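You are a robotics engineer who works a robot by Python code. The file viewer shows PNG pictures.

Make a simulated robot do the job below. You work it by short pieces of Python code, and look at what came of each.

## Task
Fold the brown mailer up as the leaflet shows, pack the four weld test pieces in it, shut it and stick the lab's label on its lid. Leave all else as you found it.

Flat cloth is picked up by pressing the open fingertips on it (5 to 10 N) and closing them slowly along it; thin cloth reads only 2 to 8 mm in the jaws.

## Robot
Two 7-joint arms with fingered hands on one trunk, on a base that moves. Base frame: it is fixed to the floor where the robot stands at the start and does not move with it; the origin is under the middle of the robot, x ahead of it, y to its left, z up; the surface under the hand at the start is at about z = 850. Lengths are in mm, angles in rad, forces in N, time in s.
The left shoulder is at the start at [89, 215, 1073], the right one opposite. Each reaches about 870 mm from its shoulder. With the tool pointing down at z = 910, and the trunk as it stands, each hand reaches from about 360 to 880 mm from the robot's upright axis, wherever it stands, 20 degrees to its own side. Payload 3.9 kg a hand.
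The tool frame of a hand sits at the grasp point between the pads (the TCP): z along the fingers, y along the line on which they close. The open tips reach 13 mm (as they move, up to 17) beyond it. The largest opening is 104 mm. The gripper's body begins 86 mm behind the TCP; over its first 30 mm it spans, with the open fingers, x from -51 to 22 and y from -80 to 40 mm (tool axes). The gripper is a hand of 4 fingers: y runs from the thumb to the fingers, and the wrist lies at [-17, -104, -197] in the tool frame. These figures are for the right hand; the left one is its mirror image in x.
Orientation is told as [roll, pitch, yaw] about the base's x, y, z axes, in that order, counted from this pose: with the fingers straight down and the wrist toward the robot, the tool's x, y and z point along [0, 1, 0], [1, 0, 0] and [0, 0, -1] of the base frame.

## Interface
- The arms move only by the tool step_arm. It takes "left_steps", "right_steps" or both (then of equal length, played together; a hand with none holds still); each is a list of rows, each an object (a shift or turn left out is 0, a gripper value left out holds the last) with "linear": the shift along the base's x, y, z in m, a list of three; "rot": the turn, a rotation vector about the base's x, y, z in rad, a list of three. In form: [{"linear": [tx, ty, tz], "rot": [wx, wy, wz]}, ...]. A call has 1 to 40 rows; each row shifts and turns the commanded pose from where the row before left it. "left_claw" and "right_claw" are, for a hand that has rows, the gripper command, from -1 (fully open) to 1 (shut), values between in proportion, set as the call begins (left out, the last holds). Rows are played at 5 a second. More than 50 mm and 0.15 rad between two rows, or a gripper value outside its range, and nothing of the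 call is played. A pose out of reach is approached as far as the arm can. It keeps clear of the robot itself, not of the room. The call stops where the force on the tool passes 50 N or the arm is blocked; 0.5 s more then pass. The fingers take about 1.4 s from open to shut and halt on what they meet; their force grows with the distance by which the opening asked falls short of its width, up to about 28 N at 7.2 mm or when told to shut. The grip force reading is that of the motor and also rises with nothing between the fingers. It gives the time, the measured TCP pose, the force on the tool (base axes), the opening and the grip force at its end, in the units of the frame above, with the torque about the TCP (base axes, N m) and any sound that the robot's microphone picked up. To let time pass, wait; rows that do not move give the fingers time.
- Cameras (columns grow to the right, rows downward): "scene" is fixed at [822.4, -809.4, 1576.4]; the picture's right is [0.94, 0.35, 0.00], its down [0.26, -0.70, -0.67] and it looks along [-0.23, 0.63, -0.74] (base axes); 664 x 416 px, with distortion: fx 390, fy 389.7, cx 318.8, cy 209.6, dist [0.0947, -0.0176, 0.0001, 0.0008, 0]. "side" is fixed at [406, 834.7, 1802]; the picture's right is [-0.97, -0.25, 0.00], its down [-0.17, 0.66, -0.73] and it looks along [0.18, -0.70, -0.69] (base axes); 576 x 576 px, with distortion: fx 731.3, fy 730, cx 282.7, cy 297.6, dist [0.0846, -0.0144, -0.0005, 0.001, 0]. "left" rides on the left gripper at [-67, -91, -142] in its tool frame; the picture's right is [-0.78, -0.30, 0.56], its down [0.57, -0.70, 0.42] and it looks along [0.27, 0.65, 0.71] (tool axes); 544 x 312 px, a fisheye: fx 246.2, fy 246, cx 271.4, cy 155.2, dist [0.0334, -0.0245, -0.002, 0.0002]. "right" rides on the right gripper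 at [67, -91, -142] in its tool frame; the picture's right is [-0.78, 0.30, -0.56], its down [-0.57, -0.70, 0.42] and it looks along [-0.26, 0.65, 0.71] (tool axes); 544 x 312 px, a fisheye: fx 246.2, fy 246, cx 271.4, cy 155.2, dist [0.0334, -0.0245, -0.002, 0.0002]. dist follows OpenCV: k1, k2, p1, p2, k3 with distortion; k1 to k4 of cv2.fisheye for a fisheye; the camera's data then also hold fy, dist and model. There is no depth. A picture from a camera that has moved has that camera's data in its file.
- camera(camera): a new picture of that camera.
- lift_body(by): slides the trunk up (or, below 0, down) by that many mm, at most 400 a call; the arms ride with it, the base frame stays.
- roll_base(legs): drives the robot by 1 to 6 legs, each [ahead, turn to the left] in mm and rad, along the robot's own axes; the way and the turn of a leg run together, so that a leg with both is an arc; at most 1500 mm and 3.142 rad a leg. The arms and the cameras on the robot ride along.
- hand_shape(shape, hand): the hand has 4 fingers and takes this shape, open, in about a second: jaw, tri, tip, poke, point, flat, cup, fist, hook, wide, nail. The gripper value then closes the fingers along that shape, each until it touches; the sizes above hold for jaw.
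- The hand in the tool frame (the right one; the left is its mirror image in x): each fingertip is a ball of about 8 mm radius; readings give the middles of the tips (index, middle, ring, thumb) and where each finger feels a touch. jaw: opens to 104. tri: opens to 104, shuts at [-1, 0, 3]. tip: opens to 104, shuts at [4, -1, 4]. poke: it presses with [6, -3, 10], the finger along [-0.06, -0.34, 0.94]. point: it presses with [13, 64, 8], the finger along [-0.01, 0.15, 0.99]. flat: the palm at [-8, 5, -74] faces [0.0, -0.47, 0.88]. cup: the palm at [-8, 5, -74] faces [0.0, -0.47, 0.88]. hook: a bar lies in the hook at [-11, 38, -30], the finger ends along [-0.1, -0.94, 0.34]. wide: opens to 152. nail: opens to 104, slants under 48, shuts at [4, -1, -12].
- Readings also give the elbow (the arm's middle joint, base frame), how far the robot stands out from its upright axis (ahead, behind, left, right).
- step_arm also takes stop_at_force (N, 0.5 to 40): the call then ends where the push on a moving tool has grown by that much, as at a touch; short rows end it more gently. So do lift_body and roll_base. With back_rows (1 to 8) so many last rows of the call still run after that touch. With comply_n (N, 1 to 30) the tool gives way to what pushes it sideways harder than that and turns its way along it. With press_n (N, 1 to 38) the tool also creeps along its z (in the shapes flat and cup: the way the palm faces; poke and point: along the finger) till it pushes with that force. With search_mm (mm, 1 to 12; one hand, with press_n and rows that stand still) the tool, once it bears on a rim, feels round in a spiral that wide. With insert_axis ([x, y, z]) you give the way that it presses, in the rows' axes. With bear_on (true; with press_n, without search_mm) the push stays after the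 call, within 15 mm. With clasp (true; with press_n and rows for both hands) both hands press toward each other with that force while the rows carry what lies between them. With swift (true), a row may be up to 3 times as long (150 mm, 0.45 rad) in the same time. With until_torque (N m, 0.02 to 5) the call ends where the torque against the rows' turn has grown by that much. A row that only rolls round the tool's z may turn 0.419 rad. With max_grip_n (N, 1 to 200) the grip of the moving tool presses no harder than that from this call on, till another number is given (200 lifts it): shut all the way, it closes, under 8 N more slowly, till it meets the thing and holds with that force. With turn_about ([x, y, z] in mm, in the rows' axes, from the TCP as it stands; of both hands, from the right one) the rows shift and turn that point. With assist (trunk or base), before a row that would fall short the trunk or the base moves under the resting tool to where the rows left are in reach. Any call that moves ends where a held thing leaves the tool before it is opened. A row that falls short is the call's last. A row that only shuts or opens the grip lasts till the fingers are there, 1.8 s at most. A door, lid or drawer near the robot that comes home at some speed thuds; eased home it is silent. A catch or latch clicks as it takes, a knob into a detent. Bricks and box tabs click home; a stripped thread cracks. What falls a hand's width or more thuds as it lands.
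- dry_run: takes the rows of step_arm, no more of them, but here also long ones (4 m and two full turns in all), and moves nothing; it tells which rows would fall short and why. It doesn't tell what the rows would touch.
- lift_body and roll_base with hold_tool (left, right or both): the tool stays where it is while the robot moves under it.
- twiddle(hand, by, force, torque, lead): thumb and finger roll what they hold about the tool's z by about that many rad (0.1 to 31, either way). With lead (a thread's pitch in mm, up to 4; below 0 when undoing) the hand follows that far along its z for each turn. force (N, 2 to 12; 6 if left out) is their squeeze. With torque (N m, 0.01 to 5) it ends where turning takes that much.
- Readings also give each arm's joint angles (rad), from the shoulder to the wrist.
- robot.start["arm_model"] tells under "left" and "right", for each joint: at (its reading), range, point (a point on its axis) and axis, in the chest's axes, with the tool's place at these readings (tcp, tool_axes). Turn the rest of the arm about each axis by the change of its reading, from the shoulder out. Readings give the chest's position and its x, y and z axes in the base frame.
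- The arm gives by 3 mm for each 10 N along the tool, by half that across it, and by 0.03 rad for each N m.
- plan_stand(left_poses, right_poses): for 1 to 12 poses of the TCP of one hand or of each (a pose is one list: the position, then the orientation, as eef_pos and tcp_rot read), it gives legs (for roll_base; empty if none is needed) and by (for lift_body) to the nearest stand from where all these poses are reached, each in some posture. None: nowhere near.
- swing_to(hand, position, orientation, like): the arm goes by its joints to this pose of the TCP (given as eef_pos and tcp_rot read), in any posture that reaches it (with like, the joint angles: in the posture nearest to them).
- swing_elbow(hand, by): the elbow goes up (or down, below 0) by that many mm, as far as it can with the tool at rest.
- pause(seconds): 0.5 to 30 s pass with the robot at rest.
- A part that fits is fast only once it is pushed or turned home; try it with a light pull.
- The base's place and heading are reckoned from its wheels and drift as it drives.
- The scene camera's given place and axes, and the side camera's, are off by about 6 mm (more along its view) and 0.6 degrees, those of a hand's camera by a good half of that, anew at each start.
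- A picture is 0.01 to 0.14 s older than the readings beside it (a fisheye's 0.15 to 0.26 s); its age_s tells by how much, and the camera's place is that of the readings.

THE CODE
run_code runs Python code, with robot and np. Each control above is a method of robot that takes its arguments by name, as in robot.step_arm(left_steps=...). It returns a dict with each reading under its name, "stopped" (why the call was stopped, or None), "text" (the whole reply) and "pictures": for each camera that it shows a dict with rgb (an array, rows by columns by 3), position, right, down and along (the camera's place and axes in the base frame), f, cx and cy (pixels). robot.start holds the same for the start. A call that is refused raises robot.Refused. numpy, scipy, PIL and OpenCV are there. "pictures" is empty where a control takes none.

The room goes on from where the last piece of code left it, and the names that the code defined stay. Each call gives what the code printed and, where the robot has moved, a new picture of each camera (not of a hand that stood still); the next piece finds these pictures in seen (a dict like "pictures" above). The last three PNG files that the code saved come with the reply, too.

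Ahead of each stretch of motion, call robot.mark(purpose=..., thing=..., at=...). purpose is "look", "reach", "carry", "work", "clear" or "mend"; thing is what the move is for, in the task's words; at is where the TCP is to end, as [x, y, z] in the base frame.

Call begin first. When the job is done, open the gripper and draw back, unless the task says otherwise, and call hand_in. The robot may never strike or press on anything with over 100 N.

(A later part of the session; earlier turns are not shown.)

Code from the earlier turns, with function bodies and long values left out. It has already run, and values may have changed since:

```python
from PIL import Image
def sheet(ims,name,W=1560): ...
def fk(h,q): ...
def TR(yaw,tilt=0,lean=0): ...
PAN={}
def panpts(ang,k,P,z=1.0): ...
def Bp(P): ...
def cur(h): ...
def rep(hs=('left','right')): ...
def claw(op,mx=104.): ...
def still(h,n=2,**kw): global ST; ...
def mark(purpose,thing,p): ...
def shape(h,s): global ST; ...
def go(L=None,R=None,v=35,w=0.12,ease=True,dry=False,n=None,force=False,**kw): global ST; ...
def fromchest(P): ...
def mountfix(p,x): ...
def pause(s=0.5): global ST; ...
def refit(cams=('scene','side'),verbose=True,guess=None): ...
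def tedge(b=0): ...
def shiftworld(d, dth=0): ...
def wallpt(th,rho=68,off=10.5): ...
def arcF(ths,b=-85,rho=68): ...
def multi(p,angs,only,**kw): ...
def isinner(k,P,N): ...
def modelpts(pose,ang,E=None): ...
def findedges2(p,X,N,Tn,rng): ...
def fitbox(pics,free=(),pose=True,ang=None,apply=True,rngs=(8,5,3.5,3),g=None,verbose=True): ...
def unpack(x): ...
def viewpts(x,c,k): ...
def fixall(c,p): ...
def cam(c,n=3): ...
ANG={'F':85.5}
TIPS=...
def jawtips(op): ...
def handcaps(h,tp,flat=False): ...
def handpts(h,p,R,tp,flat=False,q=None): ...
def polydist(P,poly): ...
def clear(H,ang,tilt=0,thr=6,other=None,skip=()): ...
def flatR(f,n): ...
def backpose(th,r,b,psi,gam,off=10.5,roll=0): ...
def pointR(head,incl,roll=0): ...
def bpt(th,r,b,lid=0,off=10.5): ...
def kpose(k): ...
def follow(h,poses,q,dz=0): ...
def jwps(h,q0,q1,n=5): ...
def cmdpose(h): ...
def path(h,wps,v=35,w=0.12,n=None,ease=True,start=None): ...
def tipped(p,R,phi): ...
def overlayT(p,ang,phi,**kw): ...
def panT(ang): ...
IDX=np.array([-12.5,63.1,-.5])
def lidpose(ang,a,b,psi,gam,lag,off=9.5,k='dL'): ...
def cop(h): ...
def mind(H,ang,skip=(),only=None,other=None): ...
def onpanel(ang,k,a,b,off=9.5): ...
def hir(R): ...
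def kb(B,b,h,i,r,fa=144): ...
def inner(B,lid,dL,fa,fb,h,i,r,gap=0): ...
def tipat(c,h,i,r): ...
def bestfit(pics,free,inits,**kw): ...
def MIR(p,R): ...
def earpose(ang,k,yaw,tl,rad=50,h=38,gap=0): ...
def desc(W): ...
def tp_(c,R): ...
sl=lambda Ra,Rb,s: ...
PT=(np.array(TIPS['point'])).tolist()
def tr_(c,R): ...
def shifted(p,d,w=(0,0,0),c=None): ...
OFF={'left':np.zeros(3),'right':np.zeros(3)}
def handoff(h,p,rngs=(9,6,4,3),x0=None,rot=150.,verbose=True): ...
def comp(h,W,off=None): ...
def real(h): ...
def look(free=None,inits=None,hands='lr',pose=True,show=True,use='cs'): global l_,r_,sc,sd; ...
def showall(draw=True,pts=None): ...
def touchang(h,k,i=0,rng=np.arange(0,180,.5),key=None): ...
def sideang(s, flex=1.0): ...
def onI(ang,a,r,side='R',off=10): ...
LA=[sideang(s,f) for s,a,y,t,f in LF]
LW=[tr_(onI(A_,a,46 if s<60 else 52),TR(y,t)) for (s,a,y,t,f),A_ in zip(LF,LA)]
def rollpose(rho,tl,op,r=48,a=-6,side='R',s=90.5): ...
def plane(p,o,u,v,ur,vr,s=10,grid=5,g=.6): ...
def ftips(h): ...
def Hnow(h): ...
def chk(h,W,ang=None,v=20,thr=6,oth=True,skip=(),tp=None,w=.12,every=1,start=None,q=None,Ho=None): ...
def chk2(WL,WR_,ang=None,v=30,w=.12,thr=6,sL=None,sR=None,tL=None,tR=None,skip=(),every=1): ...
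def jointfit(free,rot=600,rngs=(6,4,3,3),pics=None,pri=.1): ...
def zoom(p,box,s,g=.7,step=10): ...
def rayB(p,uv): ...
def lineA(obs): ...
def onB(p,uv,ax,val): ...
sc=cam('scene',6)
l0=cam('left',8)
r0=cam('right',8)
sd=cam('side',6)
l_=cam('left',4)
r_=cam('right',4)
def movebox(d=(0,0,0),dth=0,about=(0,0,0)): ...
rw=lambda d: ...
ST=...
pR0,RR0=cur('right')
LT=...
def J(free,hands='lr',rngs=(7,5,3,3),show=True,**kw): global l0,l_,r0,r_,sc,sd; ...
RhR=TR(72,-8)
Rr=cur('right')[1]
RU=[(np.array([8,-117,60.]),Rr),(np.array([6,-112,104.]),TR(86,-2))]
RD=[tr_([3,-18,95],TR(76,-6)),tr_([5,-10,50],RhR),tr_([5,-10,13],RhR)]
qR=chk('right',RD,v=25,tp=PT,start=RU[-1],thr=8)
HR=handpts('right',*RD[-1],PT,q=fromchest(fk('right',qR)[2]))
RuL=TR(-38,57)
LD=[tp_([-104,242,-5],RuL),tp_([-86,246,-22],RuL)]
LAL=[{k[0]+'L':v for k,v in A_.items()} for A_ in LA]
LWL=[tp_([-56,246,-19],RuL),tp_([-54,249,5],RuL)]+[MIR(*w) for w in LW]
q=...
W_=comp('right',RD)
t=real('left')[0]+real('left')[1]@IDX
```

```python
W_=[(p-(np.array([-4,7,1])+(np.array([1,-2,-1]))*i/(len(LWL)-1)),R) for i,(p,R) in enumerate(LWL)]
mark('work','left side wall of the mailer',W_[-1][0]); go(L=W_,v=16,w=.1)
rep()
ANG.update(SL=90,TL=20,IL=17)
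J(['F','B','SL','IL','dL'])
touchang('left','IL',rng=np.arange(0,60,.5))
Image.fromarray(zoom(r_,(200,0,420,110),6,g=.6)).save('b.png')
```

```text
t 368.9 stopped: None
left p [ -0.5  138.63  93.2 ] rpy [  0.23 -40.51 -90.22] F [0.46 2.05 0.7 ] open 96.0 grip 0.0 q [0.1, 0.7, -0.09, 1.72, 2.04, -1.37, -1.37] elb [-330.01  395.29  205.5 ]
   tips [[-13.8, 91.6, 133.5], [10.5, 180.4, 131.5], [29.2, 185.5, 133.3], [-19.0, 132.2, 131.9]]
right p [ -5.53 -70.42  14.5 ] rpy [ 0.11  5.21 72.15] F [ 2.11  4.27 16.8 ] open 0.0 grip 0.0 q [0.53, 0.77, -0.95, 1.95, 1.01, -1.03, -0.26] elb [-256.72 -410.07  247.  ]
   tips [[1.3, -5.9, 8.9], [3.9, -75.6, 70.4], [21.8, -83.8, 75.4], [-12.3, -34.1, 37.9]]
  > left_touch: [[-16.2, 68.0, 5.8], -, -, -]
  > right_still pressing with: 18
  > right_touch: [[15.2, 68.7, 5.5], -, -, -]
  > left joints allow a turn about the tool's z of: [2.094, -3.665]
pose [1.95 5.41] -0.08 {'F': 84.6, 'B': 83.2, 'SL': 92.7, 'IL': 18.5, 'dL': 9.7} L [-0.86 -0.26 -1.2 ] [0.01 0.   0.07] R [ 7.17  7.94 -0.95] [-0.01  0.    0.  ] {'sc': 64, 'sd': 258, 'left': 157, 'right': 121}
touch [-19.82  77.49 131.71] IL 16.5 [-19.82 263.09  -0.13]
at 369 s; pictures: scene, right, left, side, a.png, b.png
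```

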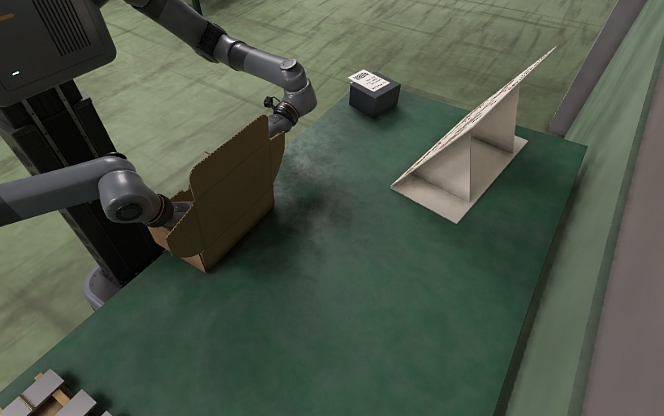

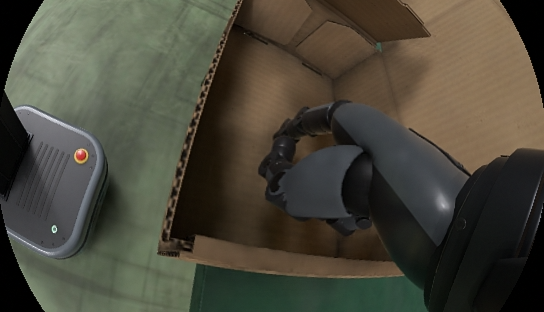

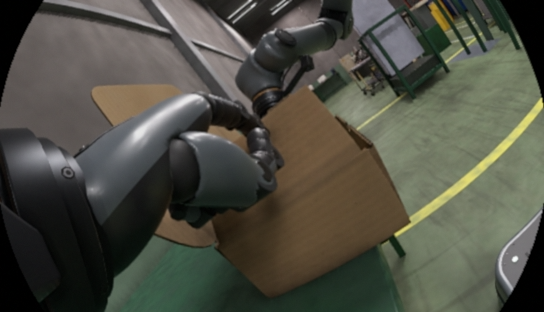

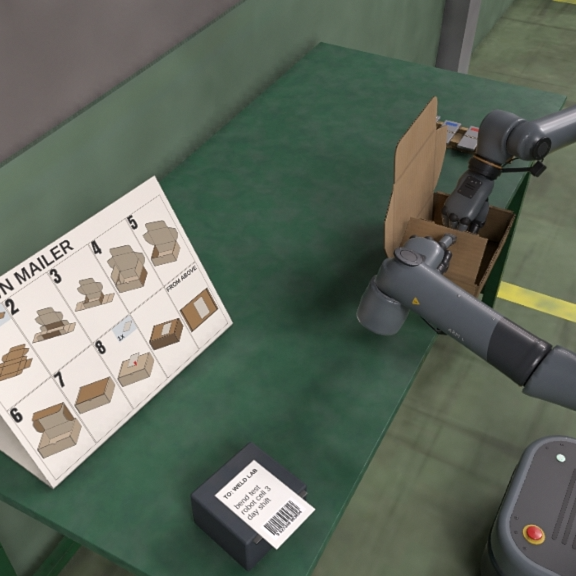

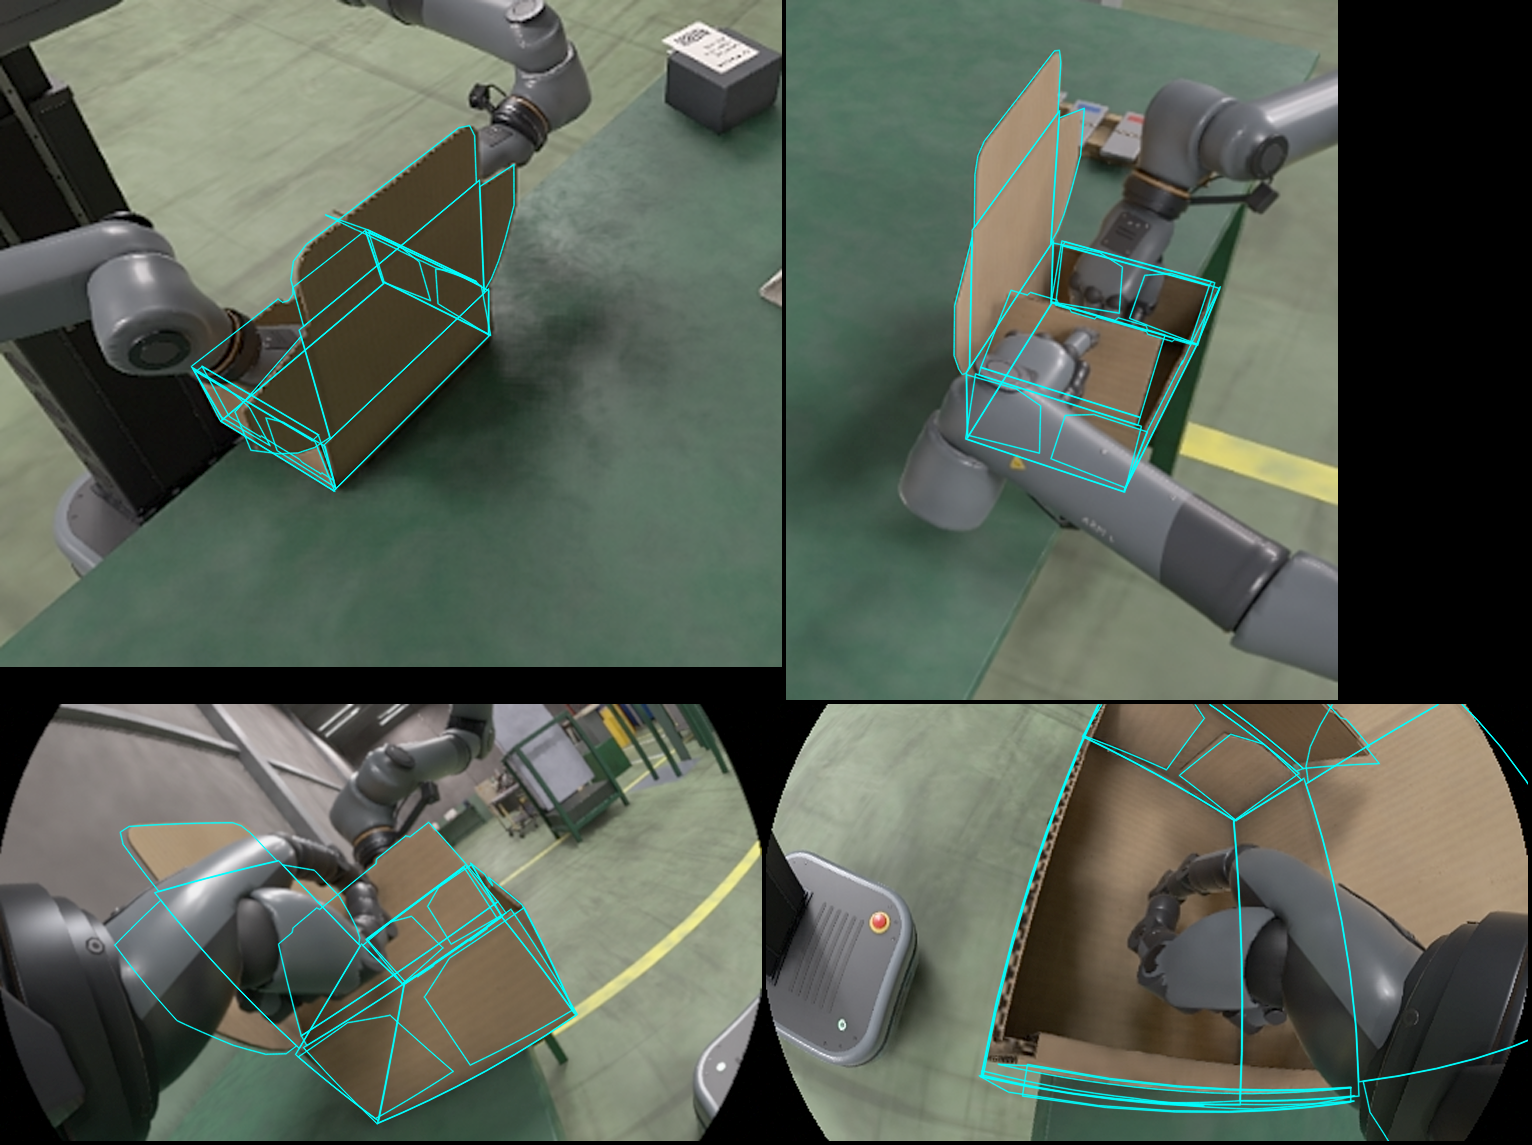

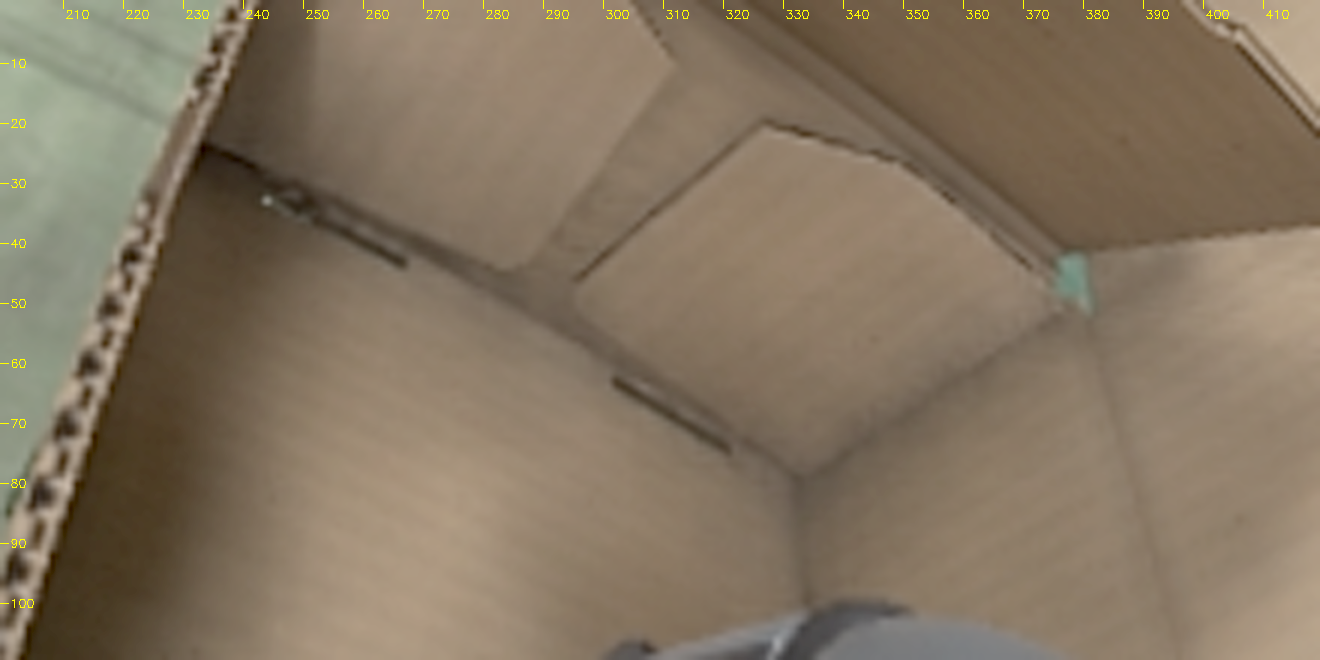

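```python
OFF['right']=np.array([7,4,0.]); OFF['left']=np.array([-1,1,-1.]); ANG['SL']=91
RP=[rollpose(*x,r=42,a=-10,side='L') for x in [(55,38,50),(72,30,50),(88,19,50),(103,15,50),(118,17,50),(130,25,50)]]
RQ=[rollpose(*x,r=r,a=-10,side='L') for x,r in [((145,12,38),47),((160,5,27),53),((176,0,14),58)]]
q=ST['left_joint angles']; HR=Hnow('right')
print(real('left')[0],clear(handpts('left',*real('left'),TIPS['jaw']),ANG,thr=8,other=HR))
for p,R,A_,tp in RP+RQ:
    q,e,pts=follow('left',[(p,R)],q)[0]; tpr=(np.array(tp)*[-1,1,1]).tolist()
    print(p.round(0),'thumb',(p+R@tp[3]).round(0),'mid',(p+R@tp[1]).round(0),q.round(2),round(e,1),clear(handpts('left',p,R,tpr,q=pts),{**ANG,**A_},thr=6,other=HR),clear(HR,{**ANG,**A_},thr=15,skip=(('index','base'),('index','table'))))
go(L=comp('left',[x[:2] for x in RP+RQ]),v=12,dry=True);
```

```text
[ -3.64 134.21  92.2 ] {'middle/IL': -6.2, 'index/IL': -5.1, 'ring/IL': -2.2}
[-10. 116. 102.] thumb [-10. 141.  80.] mid [  1.  87. 119.] [ 0.08  0.72 -0.12  1.83  1.99 -1.31 -1.3 ] 0.0 {'middle/IL': 1.5, 'index/IL': 2.0, 'ring/IL': 5.5} {'thumb1/TR': 9.9, 'thumb1/IR': 9.9}
[-10. 108.  96.] thumb [-10. 136.  78.] mid [  1.  78. 109.] [ 0.11  0.77 -0.19  1.9   1.86 -1.26 -1.19] 0.0 {'middle/IL': 1.5, 'index/IL': 1.9, 'ring/IL': 5.4} {'thumb1/TR': 9.9, 'thumb1/IR': 9.9}
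[-10. 104.  90.] thumb [-10. 135.  78.] mid [ 1. 72. 97.] [ 0.16  0.82 -0.28  1.99  1.67 -1.24 -1.02] 0.0 {'middle/IL': 1.5, 'index/IL': 1.8, 'ring/IL': 5.3} {'thumb1/TR': 9.9, 'thumb1/IR': 9.9}
[-10. 102.  81.] thumb [-10. 134.  70.] mid [ 1. 69. 85.] [ 0.18  0.82 -0.33  2.    1.6  -1.23 -0.97] 0.0 {'thumb/eFL': 5.3, 'thumb/SL': 4.7, 'middle/IL': 1.5, 'index/IL': 1.7, 'ring/IL': 5.0} {'thumb1/TR': 9.9, 'thumb1/IR': 9.9}
[-10. 103.  68.] thumb [-10. 134.  56.] mid [ 1. 70. 73.] [ 0.17  0.8  -0.33  1.96  1.62 -1.22 -1.04] 0.0 {'thumb/eFL': 5.0, 'thumb/SL': 4.6, 'middle/IL': 1.5, 'index/IL': 1.5, 'ring/IL': 4.3} {'thumb1/TR': 9.9, 'thumb1/IR': 9.9}
[-10. 104.  54.] thumb [-10. 134.  38.] mid [ 1. 73. 64.] [ 0.12  0.74 -0.27  1.86  1.74 -1.23 -1.2 ] 0.0 {'thumb/eFL': 4.6, 'thumb/SL': 4.0, 'middle/IL': 1.5, 'index/IL': 1.3, 'ring/IL': 3.2} {'thumb1/TR': 9.9, 'thumb1/IR': 9.9}
[-10. 103.  48.] thumb [-10. 129.  40.] mid [ 1. 76. 49.] [ 0.18  0.79 -0.39  1.96  1.5  -1.23 -0.99] 0.0 {'thumb/eFL': 0.2, 'thumb/SL': -0.3, 'middle/IL': 1.5, 'index/IL': 1.3, 'ring/IL': 3.0} {'thumb1/TR': 9.9, 'thumb1/IR': 9.9}
[-10. 105.  37.] thumb [-10. 127.  32.] mid [ 1. 83. 35.] [ 0.22  0.79 -0.46  1.97  1.38 -1.24 -0.9 ] 0.0 {'thumb/eFL': -2.5, 'thumb/SL': -3.1, 'middle/IL': 1.5, 'index/IL': 1.3, 'ring/IL': 2.5} {'thumb1/TR': 9.9, 'thumb1/IR': 9.9}
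[-10. 111.  27.] thumb [-10. 127.  24.] mid [ 1. 96. 23.] [ 0.24  0.8  -0.51  1.97  1.3  -1.26 -0.86] 0.0 {'thumb/eFL': -1.9, 'thumb/SL': -2.6, 'middle/IL': 1.5, 'index/IL': 1.4, 'ring/IL': 1.7} {'thumb1/TR': 9.9, 'thumb1/IR': 9.9}
15 ['every row is in reach']
at 369 s; pictures: scene, side
```

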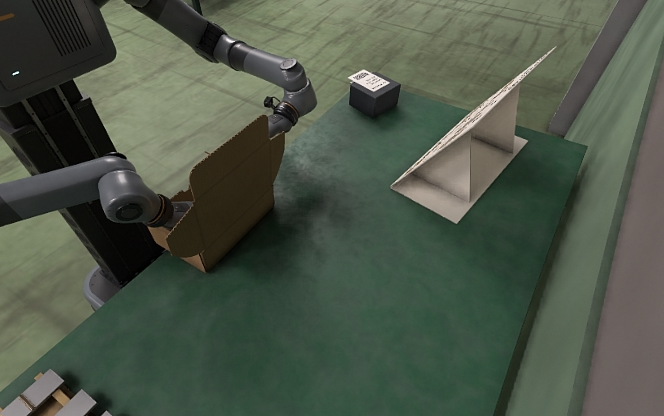

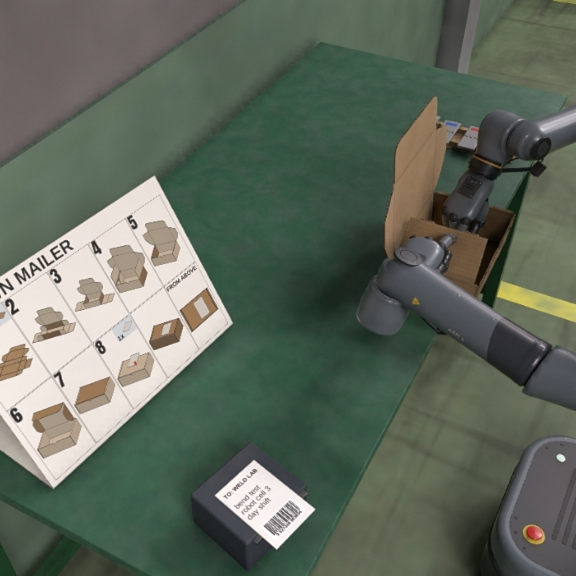

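```python
RP=[rollpose(*x,r=r,a=a,side='L') for x,r,a in [((55,38,48),44,0),((72,30,48),42,4),((88,19,48),42,7),((103,14,48),42,8),((118,14,48),42,8),((135,10,48),45,8),((152,3,48),50,8)]]
q=ST['left_joint angles']
for p,R,A_,tp in RP:
    q,e,pts=follow('left',[(p,R)],q)[0]; tpr=(np.array(tp)*[-1,1,1]).tolist()
    c=clear(handpts('left',p,R,tpr,q=pts),{**ANG,**A_},thr=12,other=HR,skip=(('middle','IL'),('index','IL'),('ring','IL')))
    print(p.round(0),'thumb',(p+R@tp[3]).round(0),c); assert min(list(c.values())+[9])>0
W_=comp('left',[x[:2] for x in RP])
mark('work','left inner side panel of the mailer',W_[-1][0])
shape('left','jaw')
go(L=W_,v=10,w=.08,left_claw=claw(48))
rep(); ANG.update(RP[-1][2])
J(['F','B','SL'])
Image.fromarray(zoom(r_,(200,0,420,110),6,g=.6)).save('b.png')
```

```text
[  0. 113. 104.] thumb [ -0. 138.  82.] {'thumb/SL': 8.5, 'thumb/TL': 8.5}
[  4. 107.  97.] thumb [  4. 135.  79.] {'thumb/eBL': 10.5, 'thumb/SL': 5.3, 'thumb/TL': 5.3, 'thumb/IL': 10.9}
[  7. 103.  91.] thumb [  7. 134.  78.] {'thumb/eBL': 8.4, 'thumb/SL': 4.2, 'thumb/TL': 4.3, 'thumb/IL': 10.5}
[  8. 101.  82.] thumb [  8. 132.  72.] {'thumb/eBL': 4.8, 'thumb/SL': 3.1, 'thumb/TL': 5.2}
[  8. 102.  70.] thumb [  8. 133.  60.] {'thumb/eBL': 4.7, 'thumb/SL': 3.6}
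[  8. 104.  57.] thumb [  8. 136.  49.] {'thumb/eBL': 7.4, 'thumb/SL': 6.4}
[  8. 110.  45.] thumb [  8. 143.  41.] {}
t 373.6 stopped: None
left p [ 11.27 107.67  45.1 ] rpy [  0.34  -2.58 -90.03] F [-0.68 -1.08  2.  ] open 48.2 grip 0.0 q [0.33, 0.83, -0.52, 1.92, 1.41, -1.23, -0.88] elb [-275.63  399.48  238.  ]
   tips [[0.8, 74.5, 42.9], [22.8, 76.1, 42.2], [43.5, 75.3, 46.5], [10.8, 140.0, 41.1]]
right p [ -6.65 -75.89  14.  ] rpy [ 0.11  5.04 72.29] F [-0.07  1.21 19.  ] open 96.2 grip 0.0 q [0.53, 0.77, -0.95, 1.95, 1.01, -1.03, -0.26] elb [-263.1  -415.87  247.8 ]
   tips [[-0.9, -13.2, 8.5], [2.8, -81.2, 69.9], [20.7, -89.4, 74.9], [-13.5, -39.7, 37.5]]
  > left_touch: [[-9.8, 27.2, 6.7], [10.9, 27.9, 7.0], -, -]
  > right_still pressing with: 18
  > right_touch: [[13.8, 68.5, 4.6], -, -, -]
  > left joints allow a turn about the tool's z of: [2.793, -2.793]
pose [ 0.05 -0.02] -0.19 {'F': 85.2, 'B': 83.6, 'SL': 91.0} L [-1.66  0.68  0.15] [-0.04  0.06  0.16] R [ 7.71  3.2  -5.01] [-0.05 -0.01 -0.11] {'sc': 46, 'sd': 259, 'left': 152, 'right': 195}
at 374 s; pictures: scene, right, left, side, a.png, b.png
```

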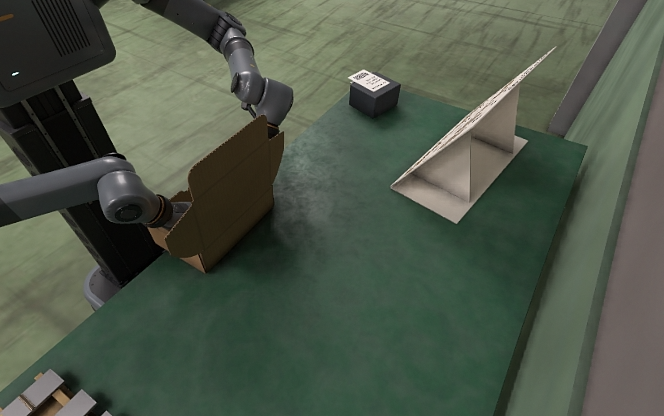

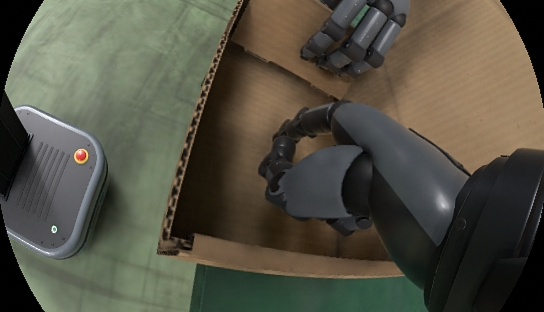

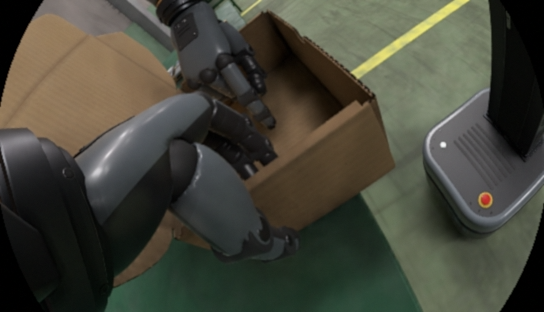

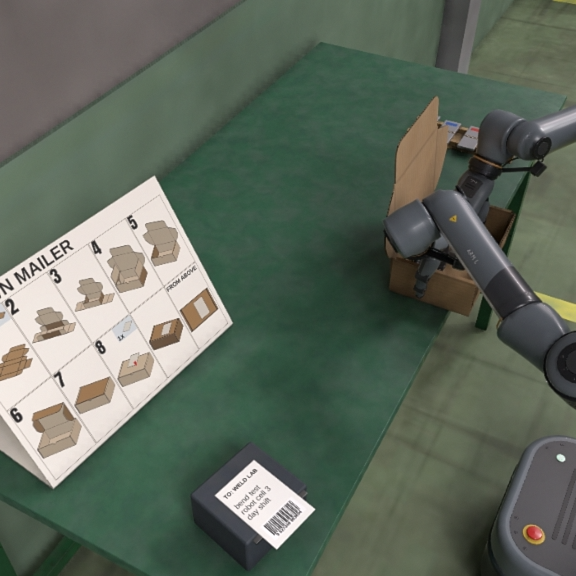

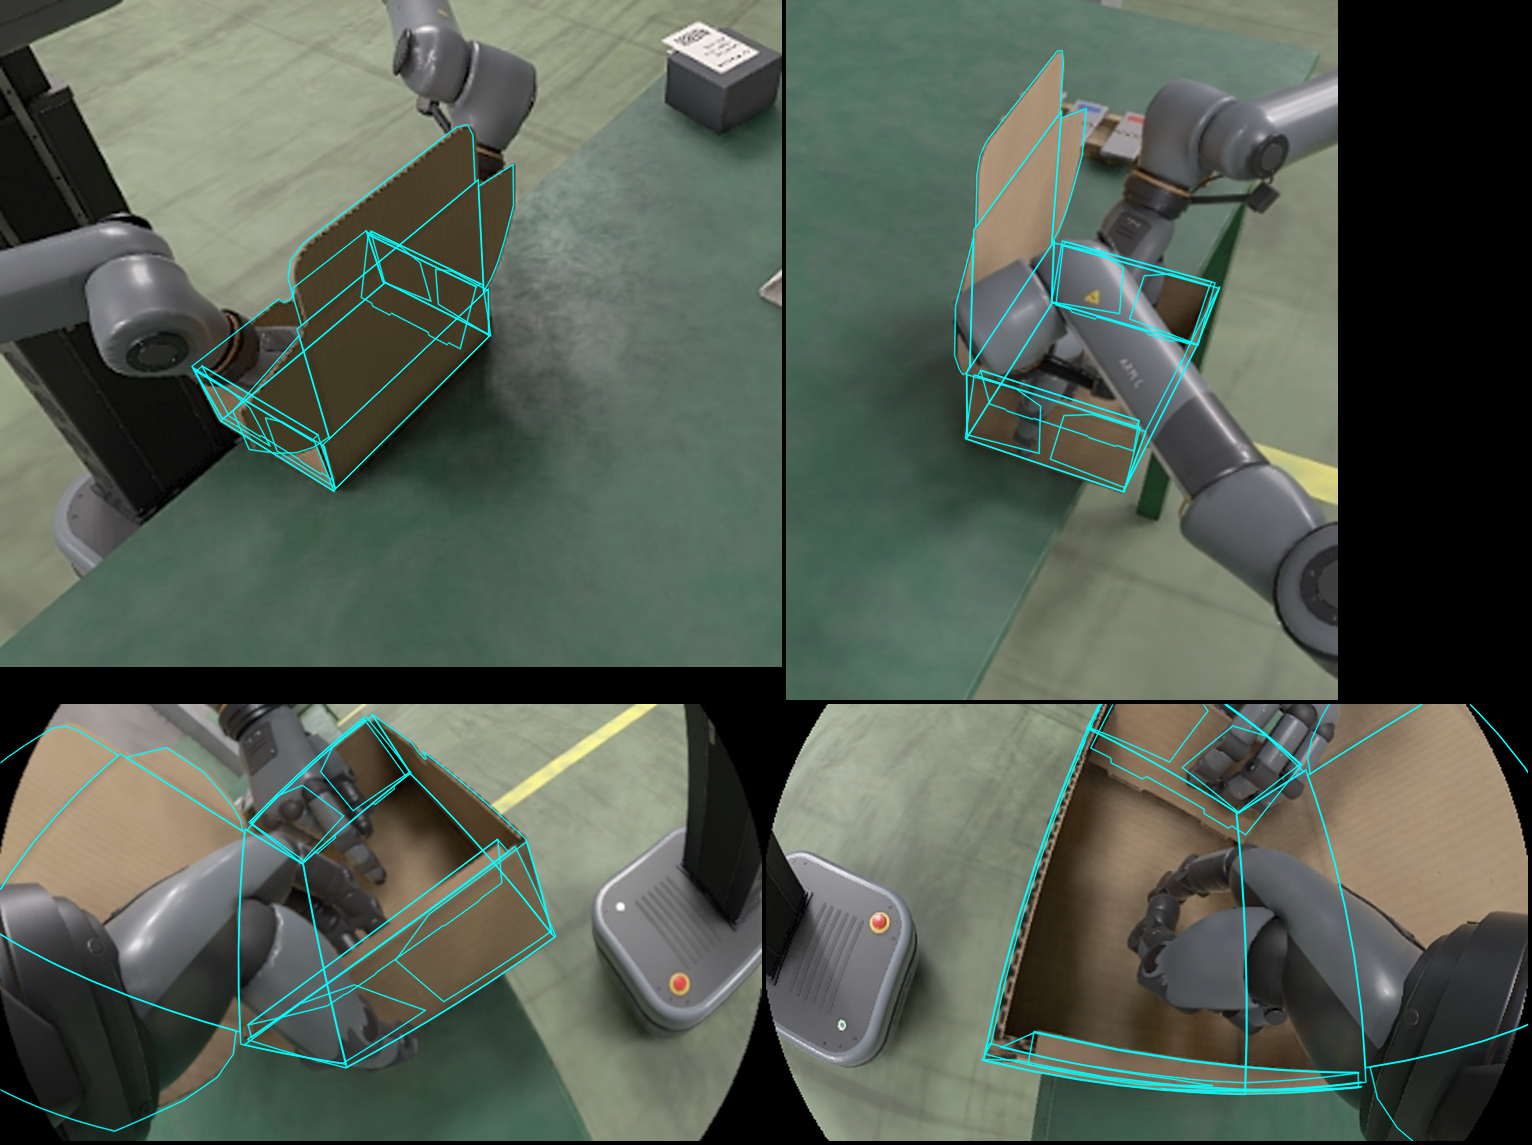

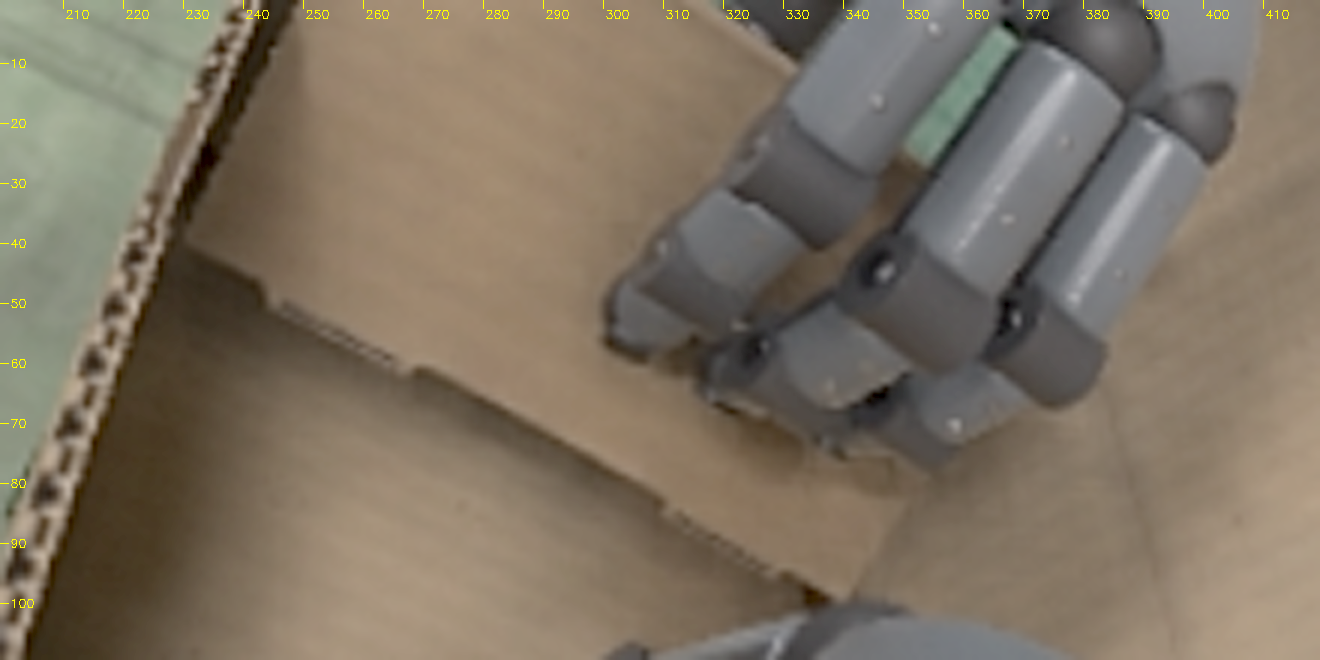

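```python
W_=comp('left',[(np.array([8,117,33.]),TR(-90,1)),(np.array([8,123.5,22.]),TR(-90,0))])
mark('work','left inner side panel of the mailer',W_[-1][0])
go(L=W_,n=6,left_claw=1,max_grip_n=200)
rep(['left'])
still('left',1,left_claw=1)
rep(['left']); print(ST['left_fingertips'])
ANG.update(TL=90,IL=90,SL=90)
J(['F','B','SL'])
sheet([zoom(r_,(200,0,420,110),6,g=.6),zoom(l_,(300,70,420,160),6,g=.6)],'b.png')
```

```text
t 375.3 stopped: None
left p [  8.12 119.2   24.3 ] rpy [ -0.29  -0.23 -90.01] F [ 0.82 -4.43  4.8 ] open 29.6 grip 0.1 q [0.32, 0.83, -0.55, 1.88, 1.38, -1.23, -0.9] elb [-277.34  400.17  237.4 ]
   tips [[-1.4, 86.3, 21.0], [18.9, 86.2, 20.4], [40.3, 86.8, 24.0], [7.8, 133.0, 21.3]]
  > left_touch: [[-9.8, 26.4, 6.1], [11.4, 27.0, 6.3], [31.6, 25.7, 1.2], -]
  > right_still pressing with: 18
  > right_touch: [[13.8, 68.2, 5.0], -, -, -]
  > left joints allow a turn about the tool's z of: [2.793, -2.793]
t 376.1 stopped: None
left p [  8.86 119.99  22.7 ] rpy [ -0.23  -0.11 -89.73] F [ 0.33 -1.87  2.6 ] open 26.2 grip 28.3 q [0.32, 0.83, -0.55, 1.88, 1.38, -1.23, -0.9] elb [-279.56  398.22  239.8 ]
   tips [[-1.6, 89.1, 18.7], [19.3, 88.0, 19.2], [41.2, 89.4, 23.4], [8.4, 124.2, 21.4]]
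  > left_mean force: [-0.5, -3.87, 3.92]
  > left_touch: [[-10.3, 25.7, 5.9], [11.5, 25.2, 5.1], [31.2, 26.1, 2.4], [-1.0, 2.1, 1.4]]
  > right_mean force: [1.09, 2.09, 17.75]
  > right_still pressing with: 18
  > right_touch: [[14.3, 67.9, 5.1], -, -, -]
  > left joints allow a turn about the tool's z of: [2.793, -2.793]
[[-10.6, 30.8, 4.1], [10.3, 32.0, 3.5], [32.2, 30.7, -0.8], [-0.4, -4.2, 1.3]]
pose [ 0.02 -0.43] -0.03 {'F': 85.3, 'B': 83.7, 'SL': 83.7} L [-0.46  0.15 -1.27] [-0.01  0.04  0.09] R [7.51 2.36 2.27] [-0.05 -0.01 -0.08] {'sc': 47, 'sd': 252, 'left': 95, 'right': 197}
at 377 s; pictures: scene, left, side, a.png, b.png
```

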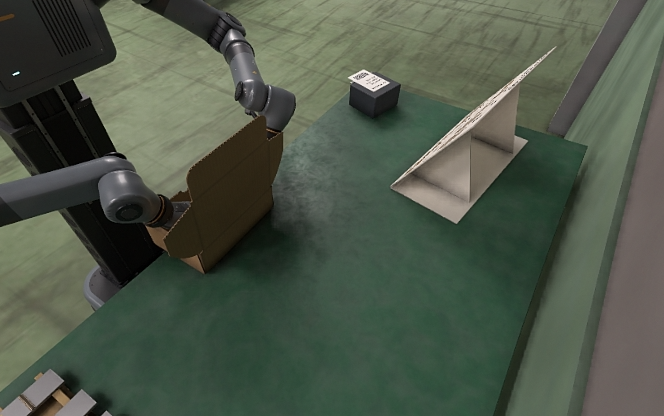

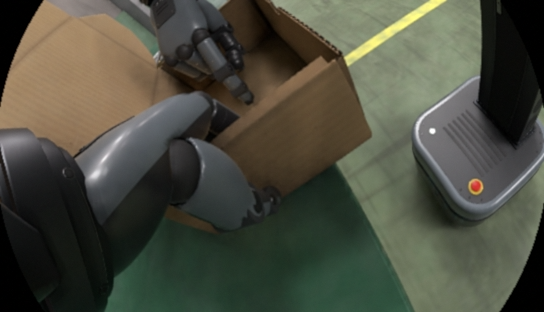

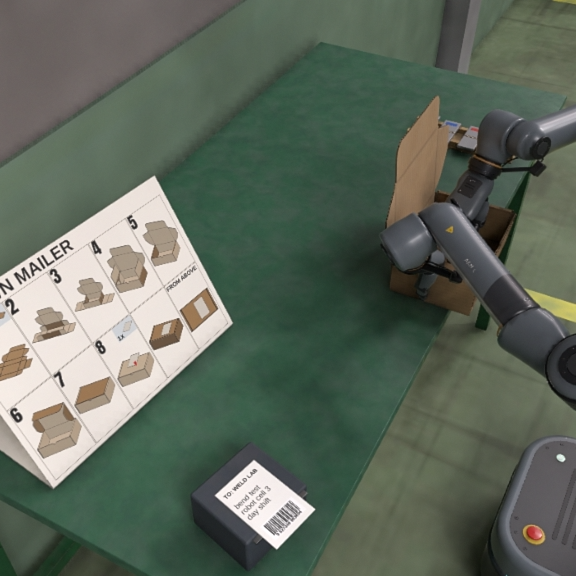

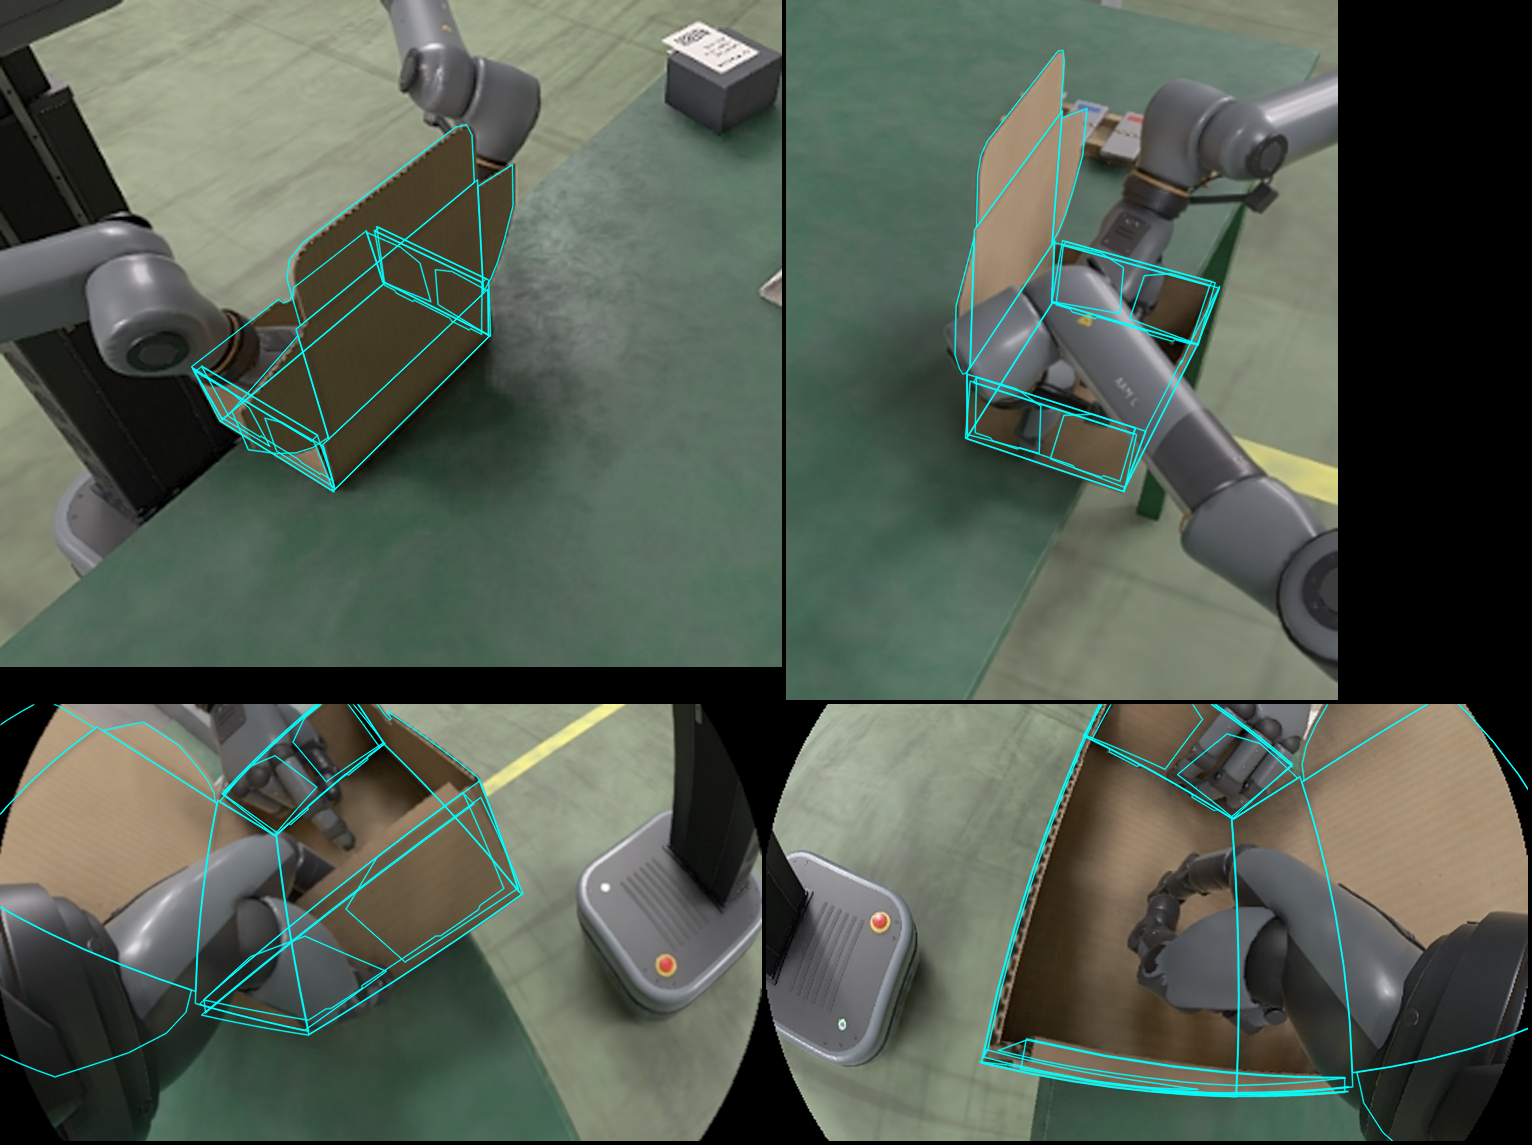

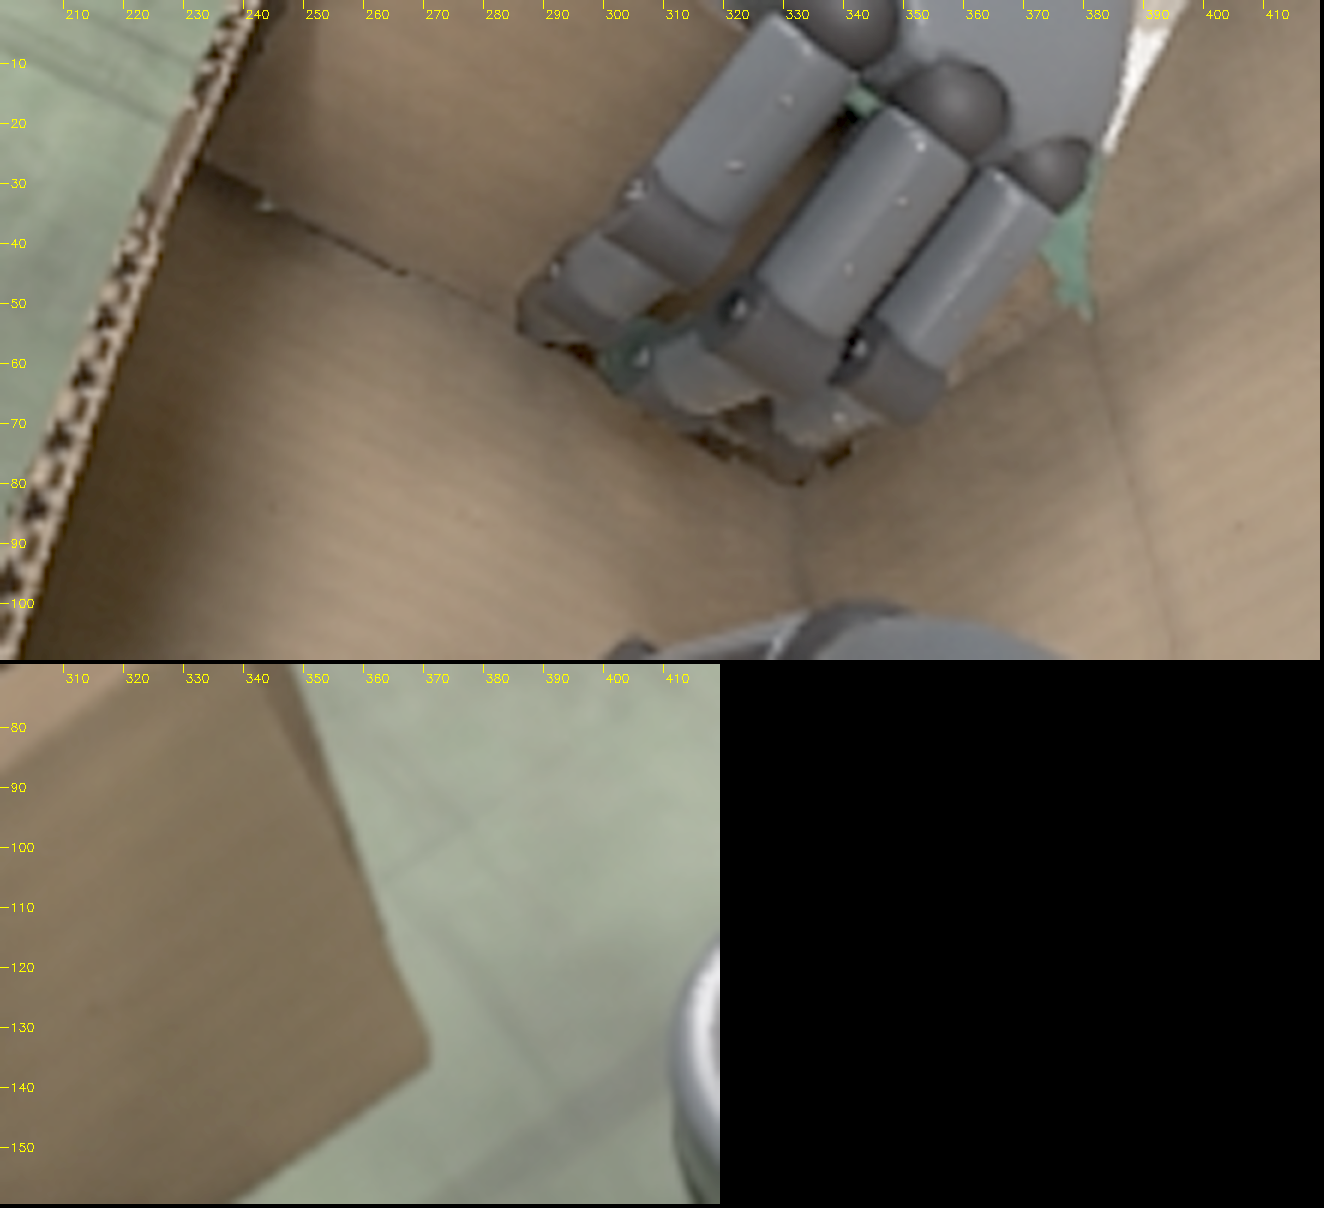

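```python
pause(0.5); rep(['left']); print(ST['left_fingertips'])
ANG['SL']=90; l_=cam('left',4); r_=cam('right',4)
sheet([zoom(r_,(220,0,340,90),6,g=.6),zoom(l_,(270,30,390,120),6,g=.6)],'b.png')
```

```text
t 377.3 stopped: None
left p [  7.31 123.68  20.8 ] rpy [ -0.52  -0.06 -89.75] F [-1.09  2.93  0.  ] open 16.2 grip 28.2 q [0.32, 0.83, -0.55, 1.88, 1.38, -1.23, -0.9] elb [-279.78  398.51  239.8 ]
   tips [[-1.4, 100.7, 18.0], [18.9, 99.3, 17.6], [39.7, 99.0, 21.0], [7.2, 120.2, 21.4]]
  > left_mean force: [-0.5, 2.02, -0.17]
  > left_touch: [[-8.9, 17.9, 2.7], [10.7, 18.2, 2.6], [31.8, 17.7, -0.8], [-0.5, 8.3, -0.1]]
  > right_mean force: [1.69, 1.3, 19.15]
  > right_still pressing with: 18
  > right_touch: [[14.2, 65.2, 6.0], -, -, -]
[[-8.8, 22.9, 2.9], [11.5, 24.4, 3.1], [32.3, 24.8, -0.5], [-0.1, 3.5, -0.6]]
at 377 s; pictures: scene, left, side, b.png
```

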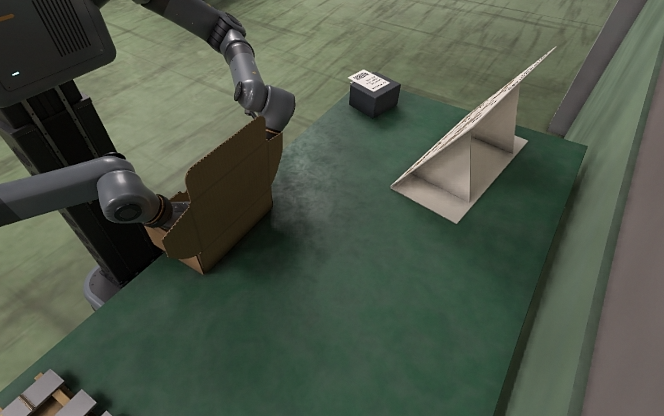

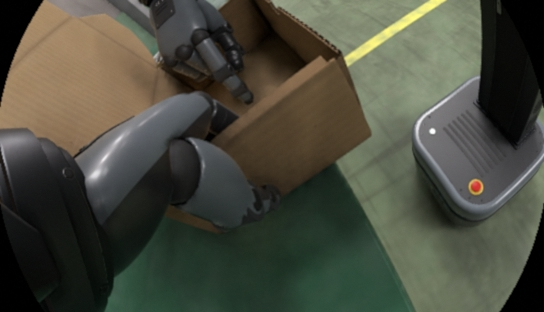

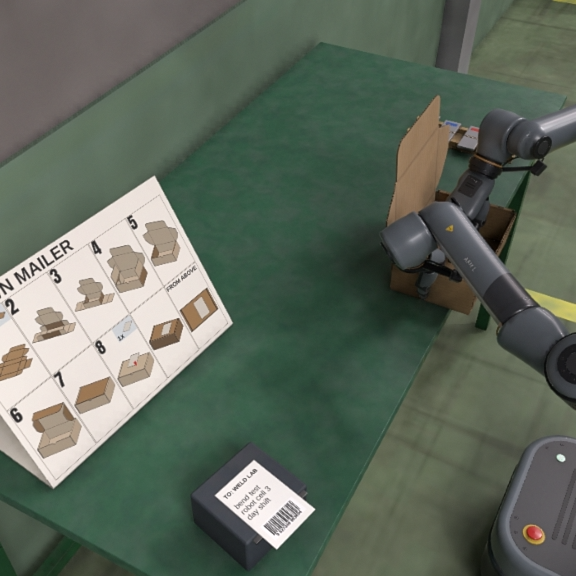

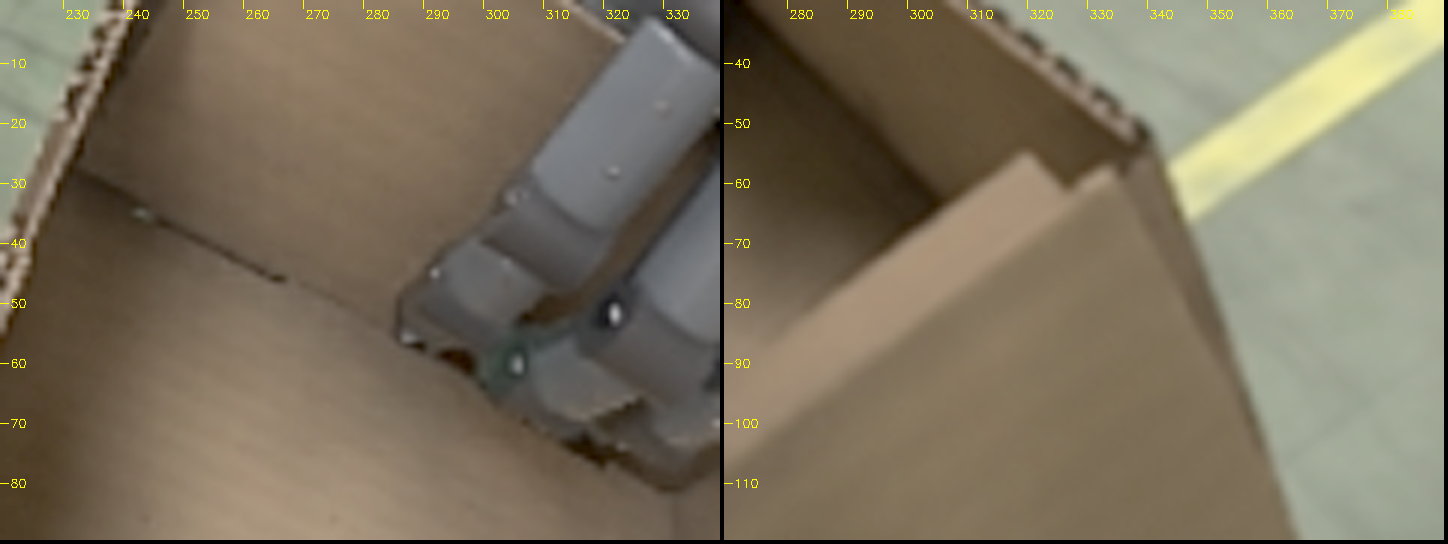

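```python
J(['F','B'],show=False)
for uv in [(320,54.5),(300,71),(280,87.5),(331,61),(300,85),(280,100)]: print(uv,onB(l_,uv,2,80))
print(Bp(l_['position']))
sheet([plane(l_,[0,0,80],[0,1,0],[1,0,0],(135,95),(-95,-15),s=11),plane(r_,[0,112,0],[1,0,0],[0,0,1],(-85,85),(-10,95),s=6)],'a.png')
```

```text
pose [-0.36 -4.18] -0.17 {'F': 85.3, 'B': 83.7} L [-0.42 -0.04 -0.8 ] [-0.    0.03  0.09] R [ 5.79 -4.2   2.25] [ 0.   -0.   -0.06] {'sc': 40, 'sd': 241, 'left': 93, 'right': 93}
(320, 54.5) [-73.31 111.57  80.  ]
(300, 71) [-59.47 112.73  80.  ]
(280, 87.5) [-45.83 113.59  80.  ]
(331, 61) [-74.68 121.46  80.  ]
(300, 85) [-54.97 122.11  80.  ]
(280, 100) [-42.42 121.96  80.  ]
[-55.25 218.93 157.64]
at 377 s; pictures: a.png
```

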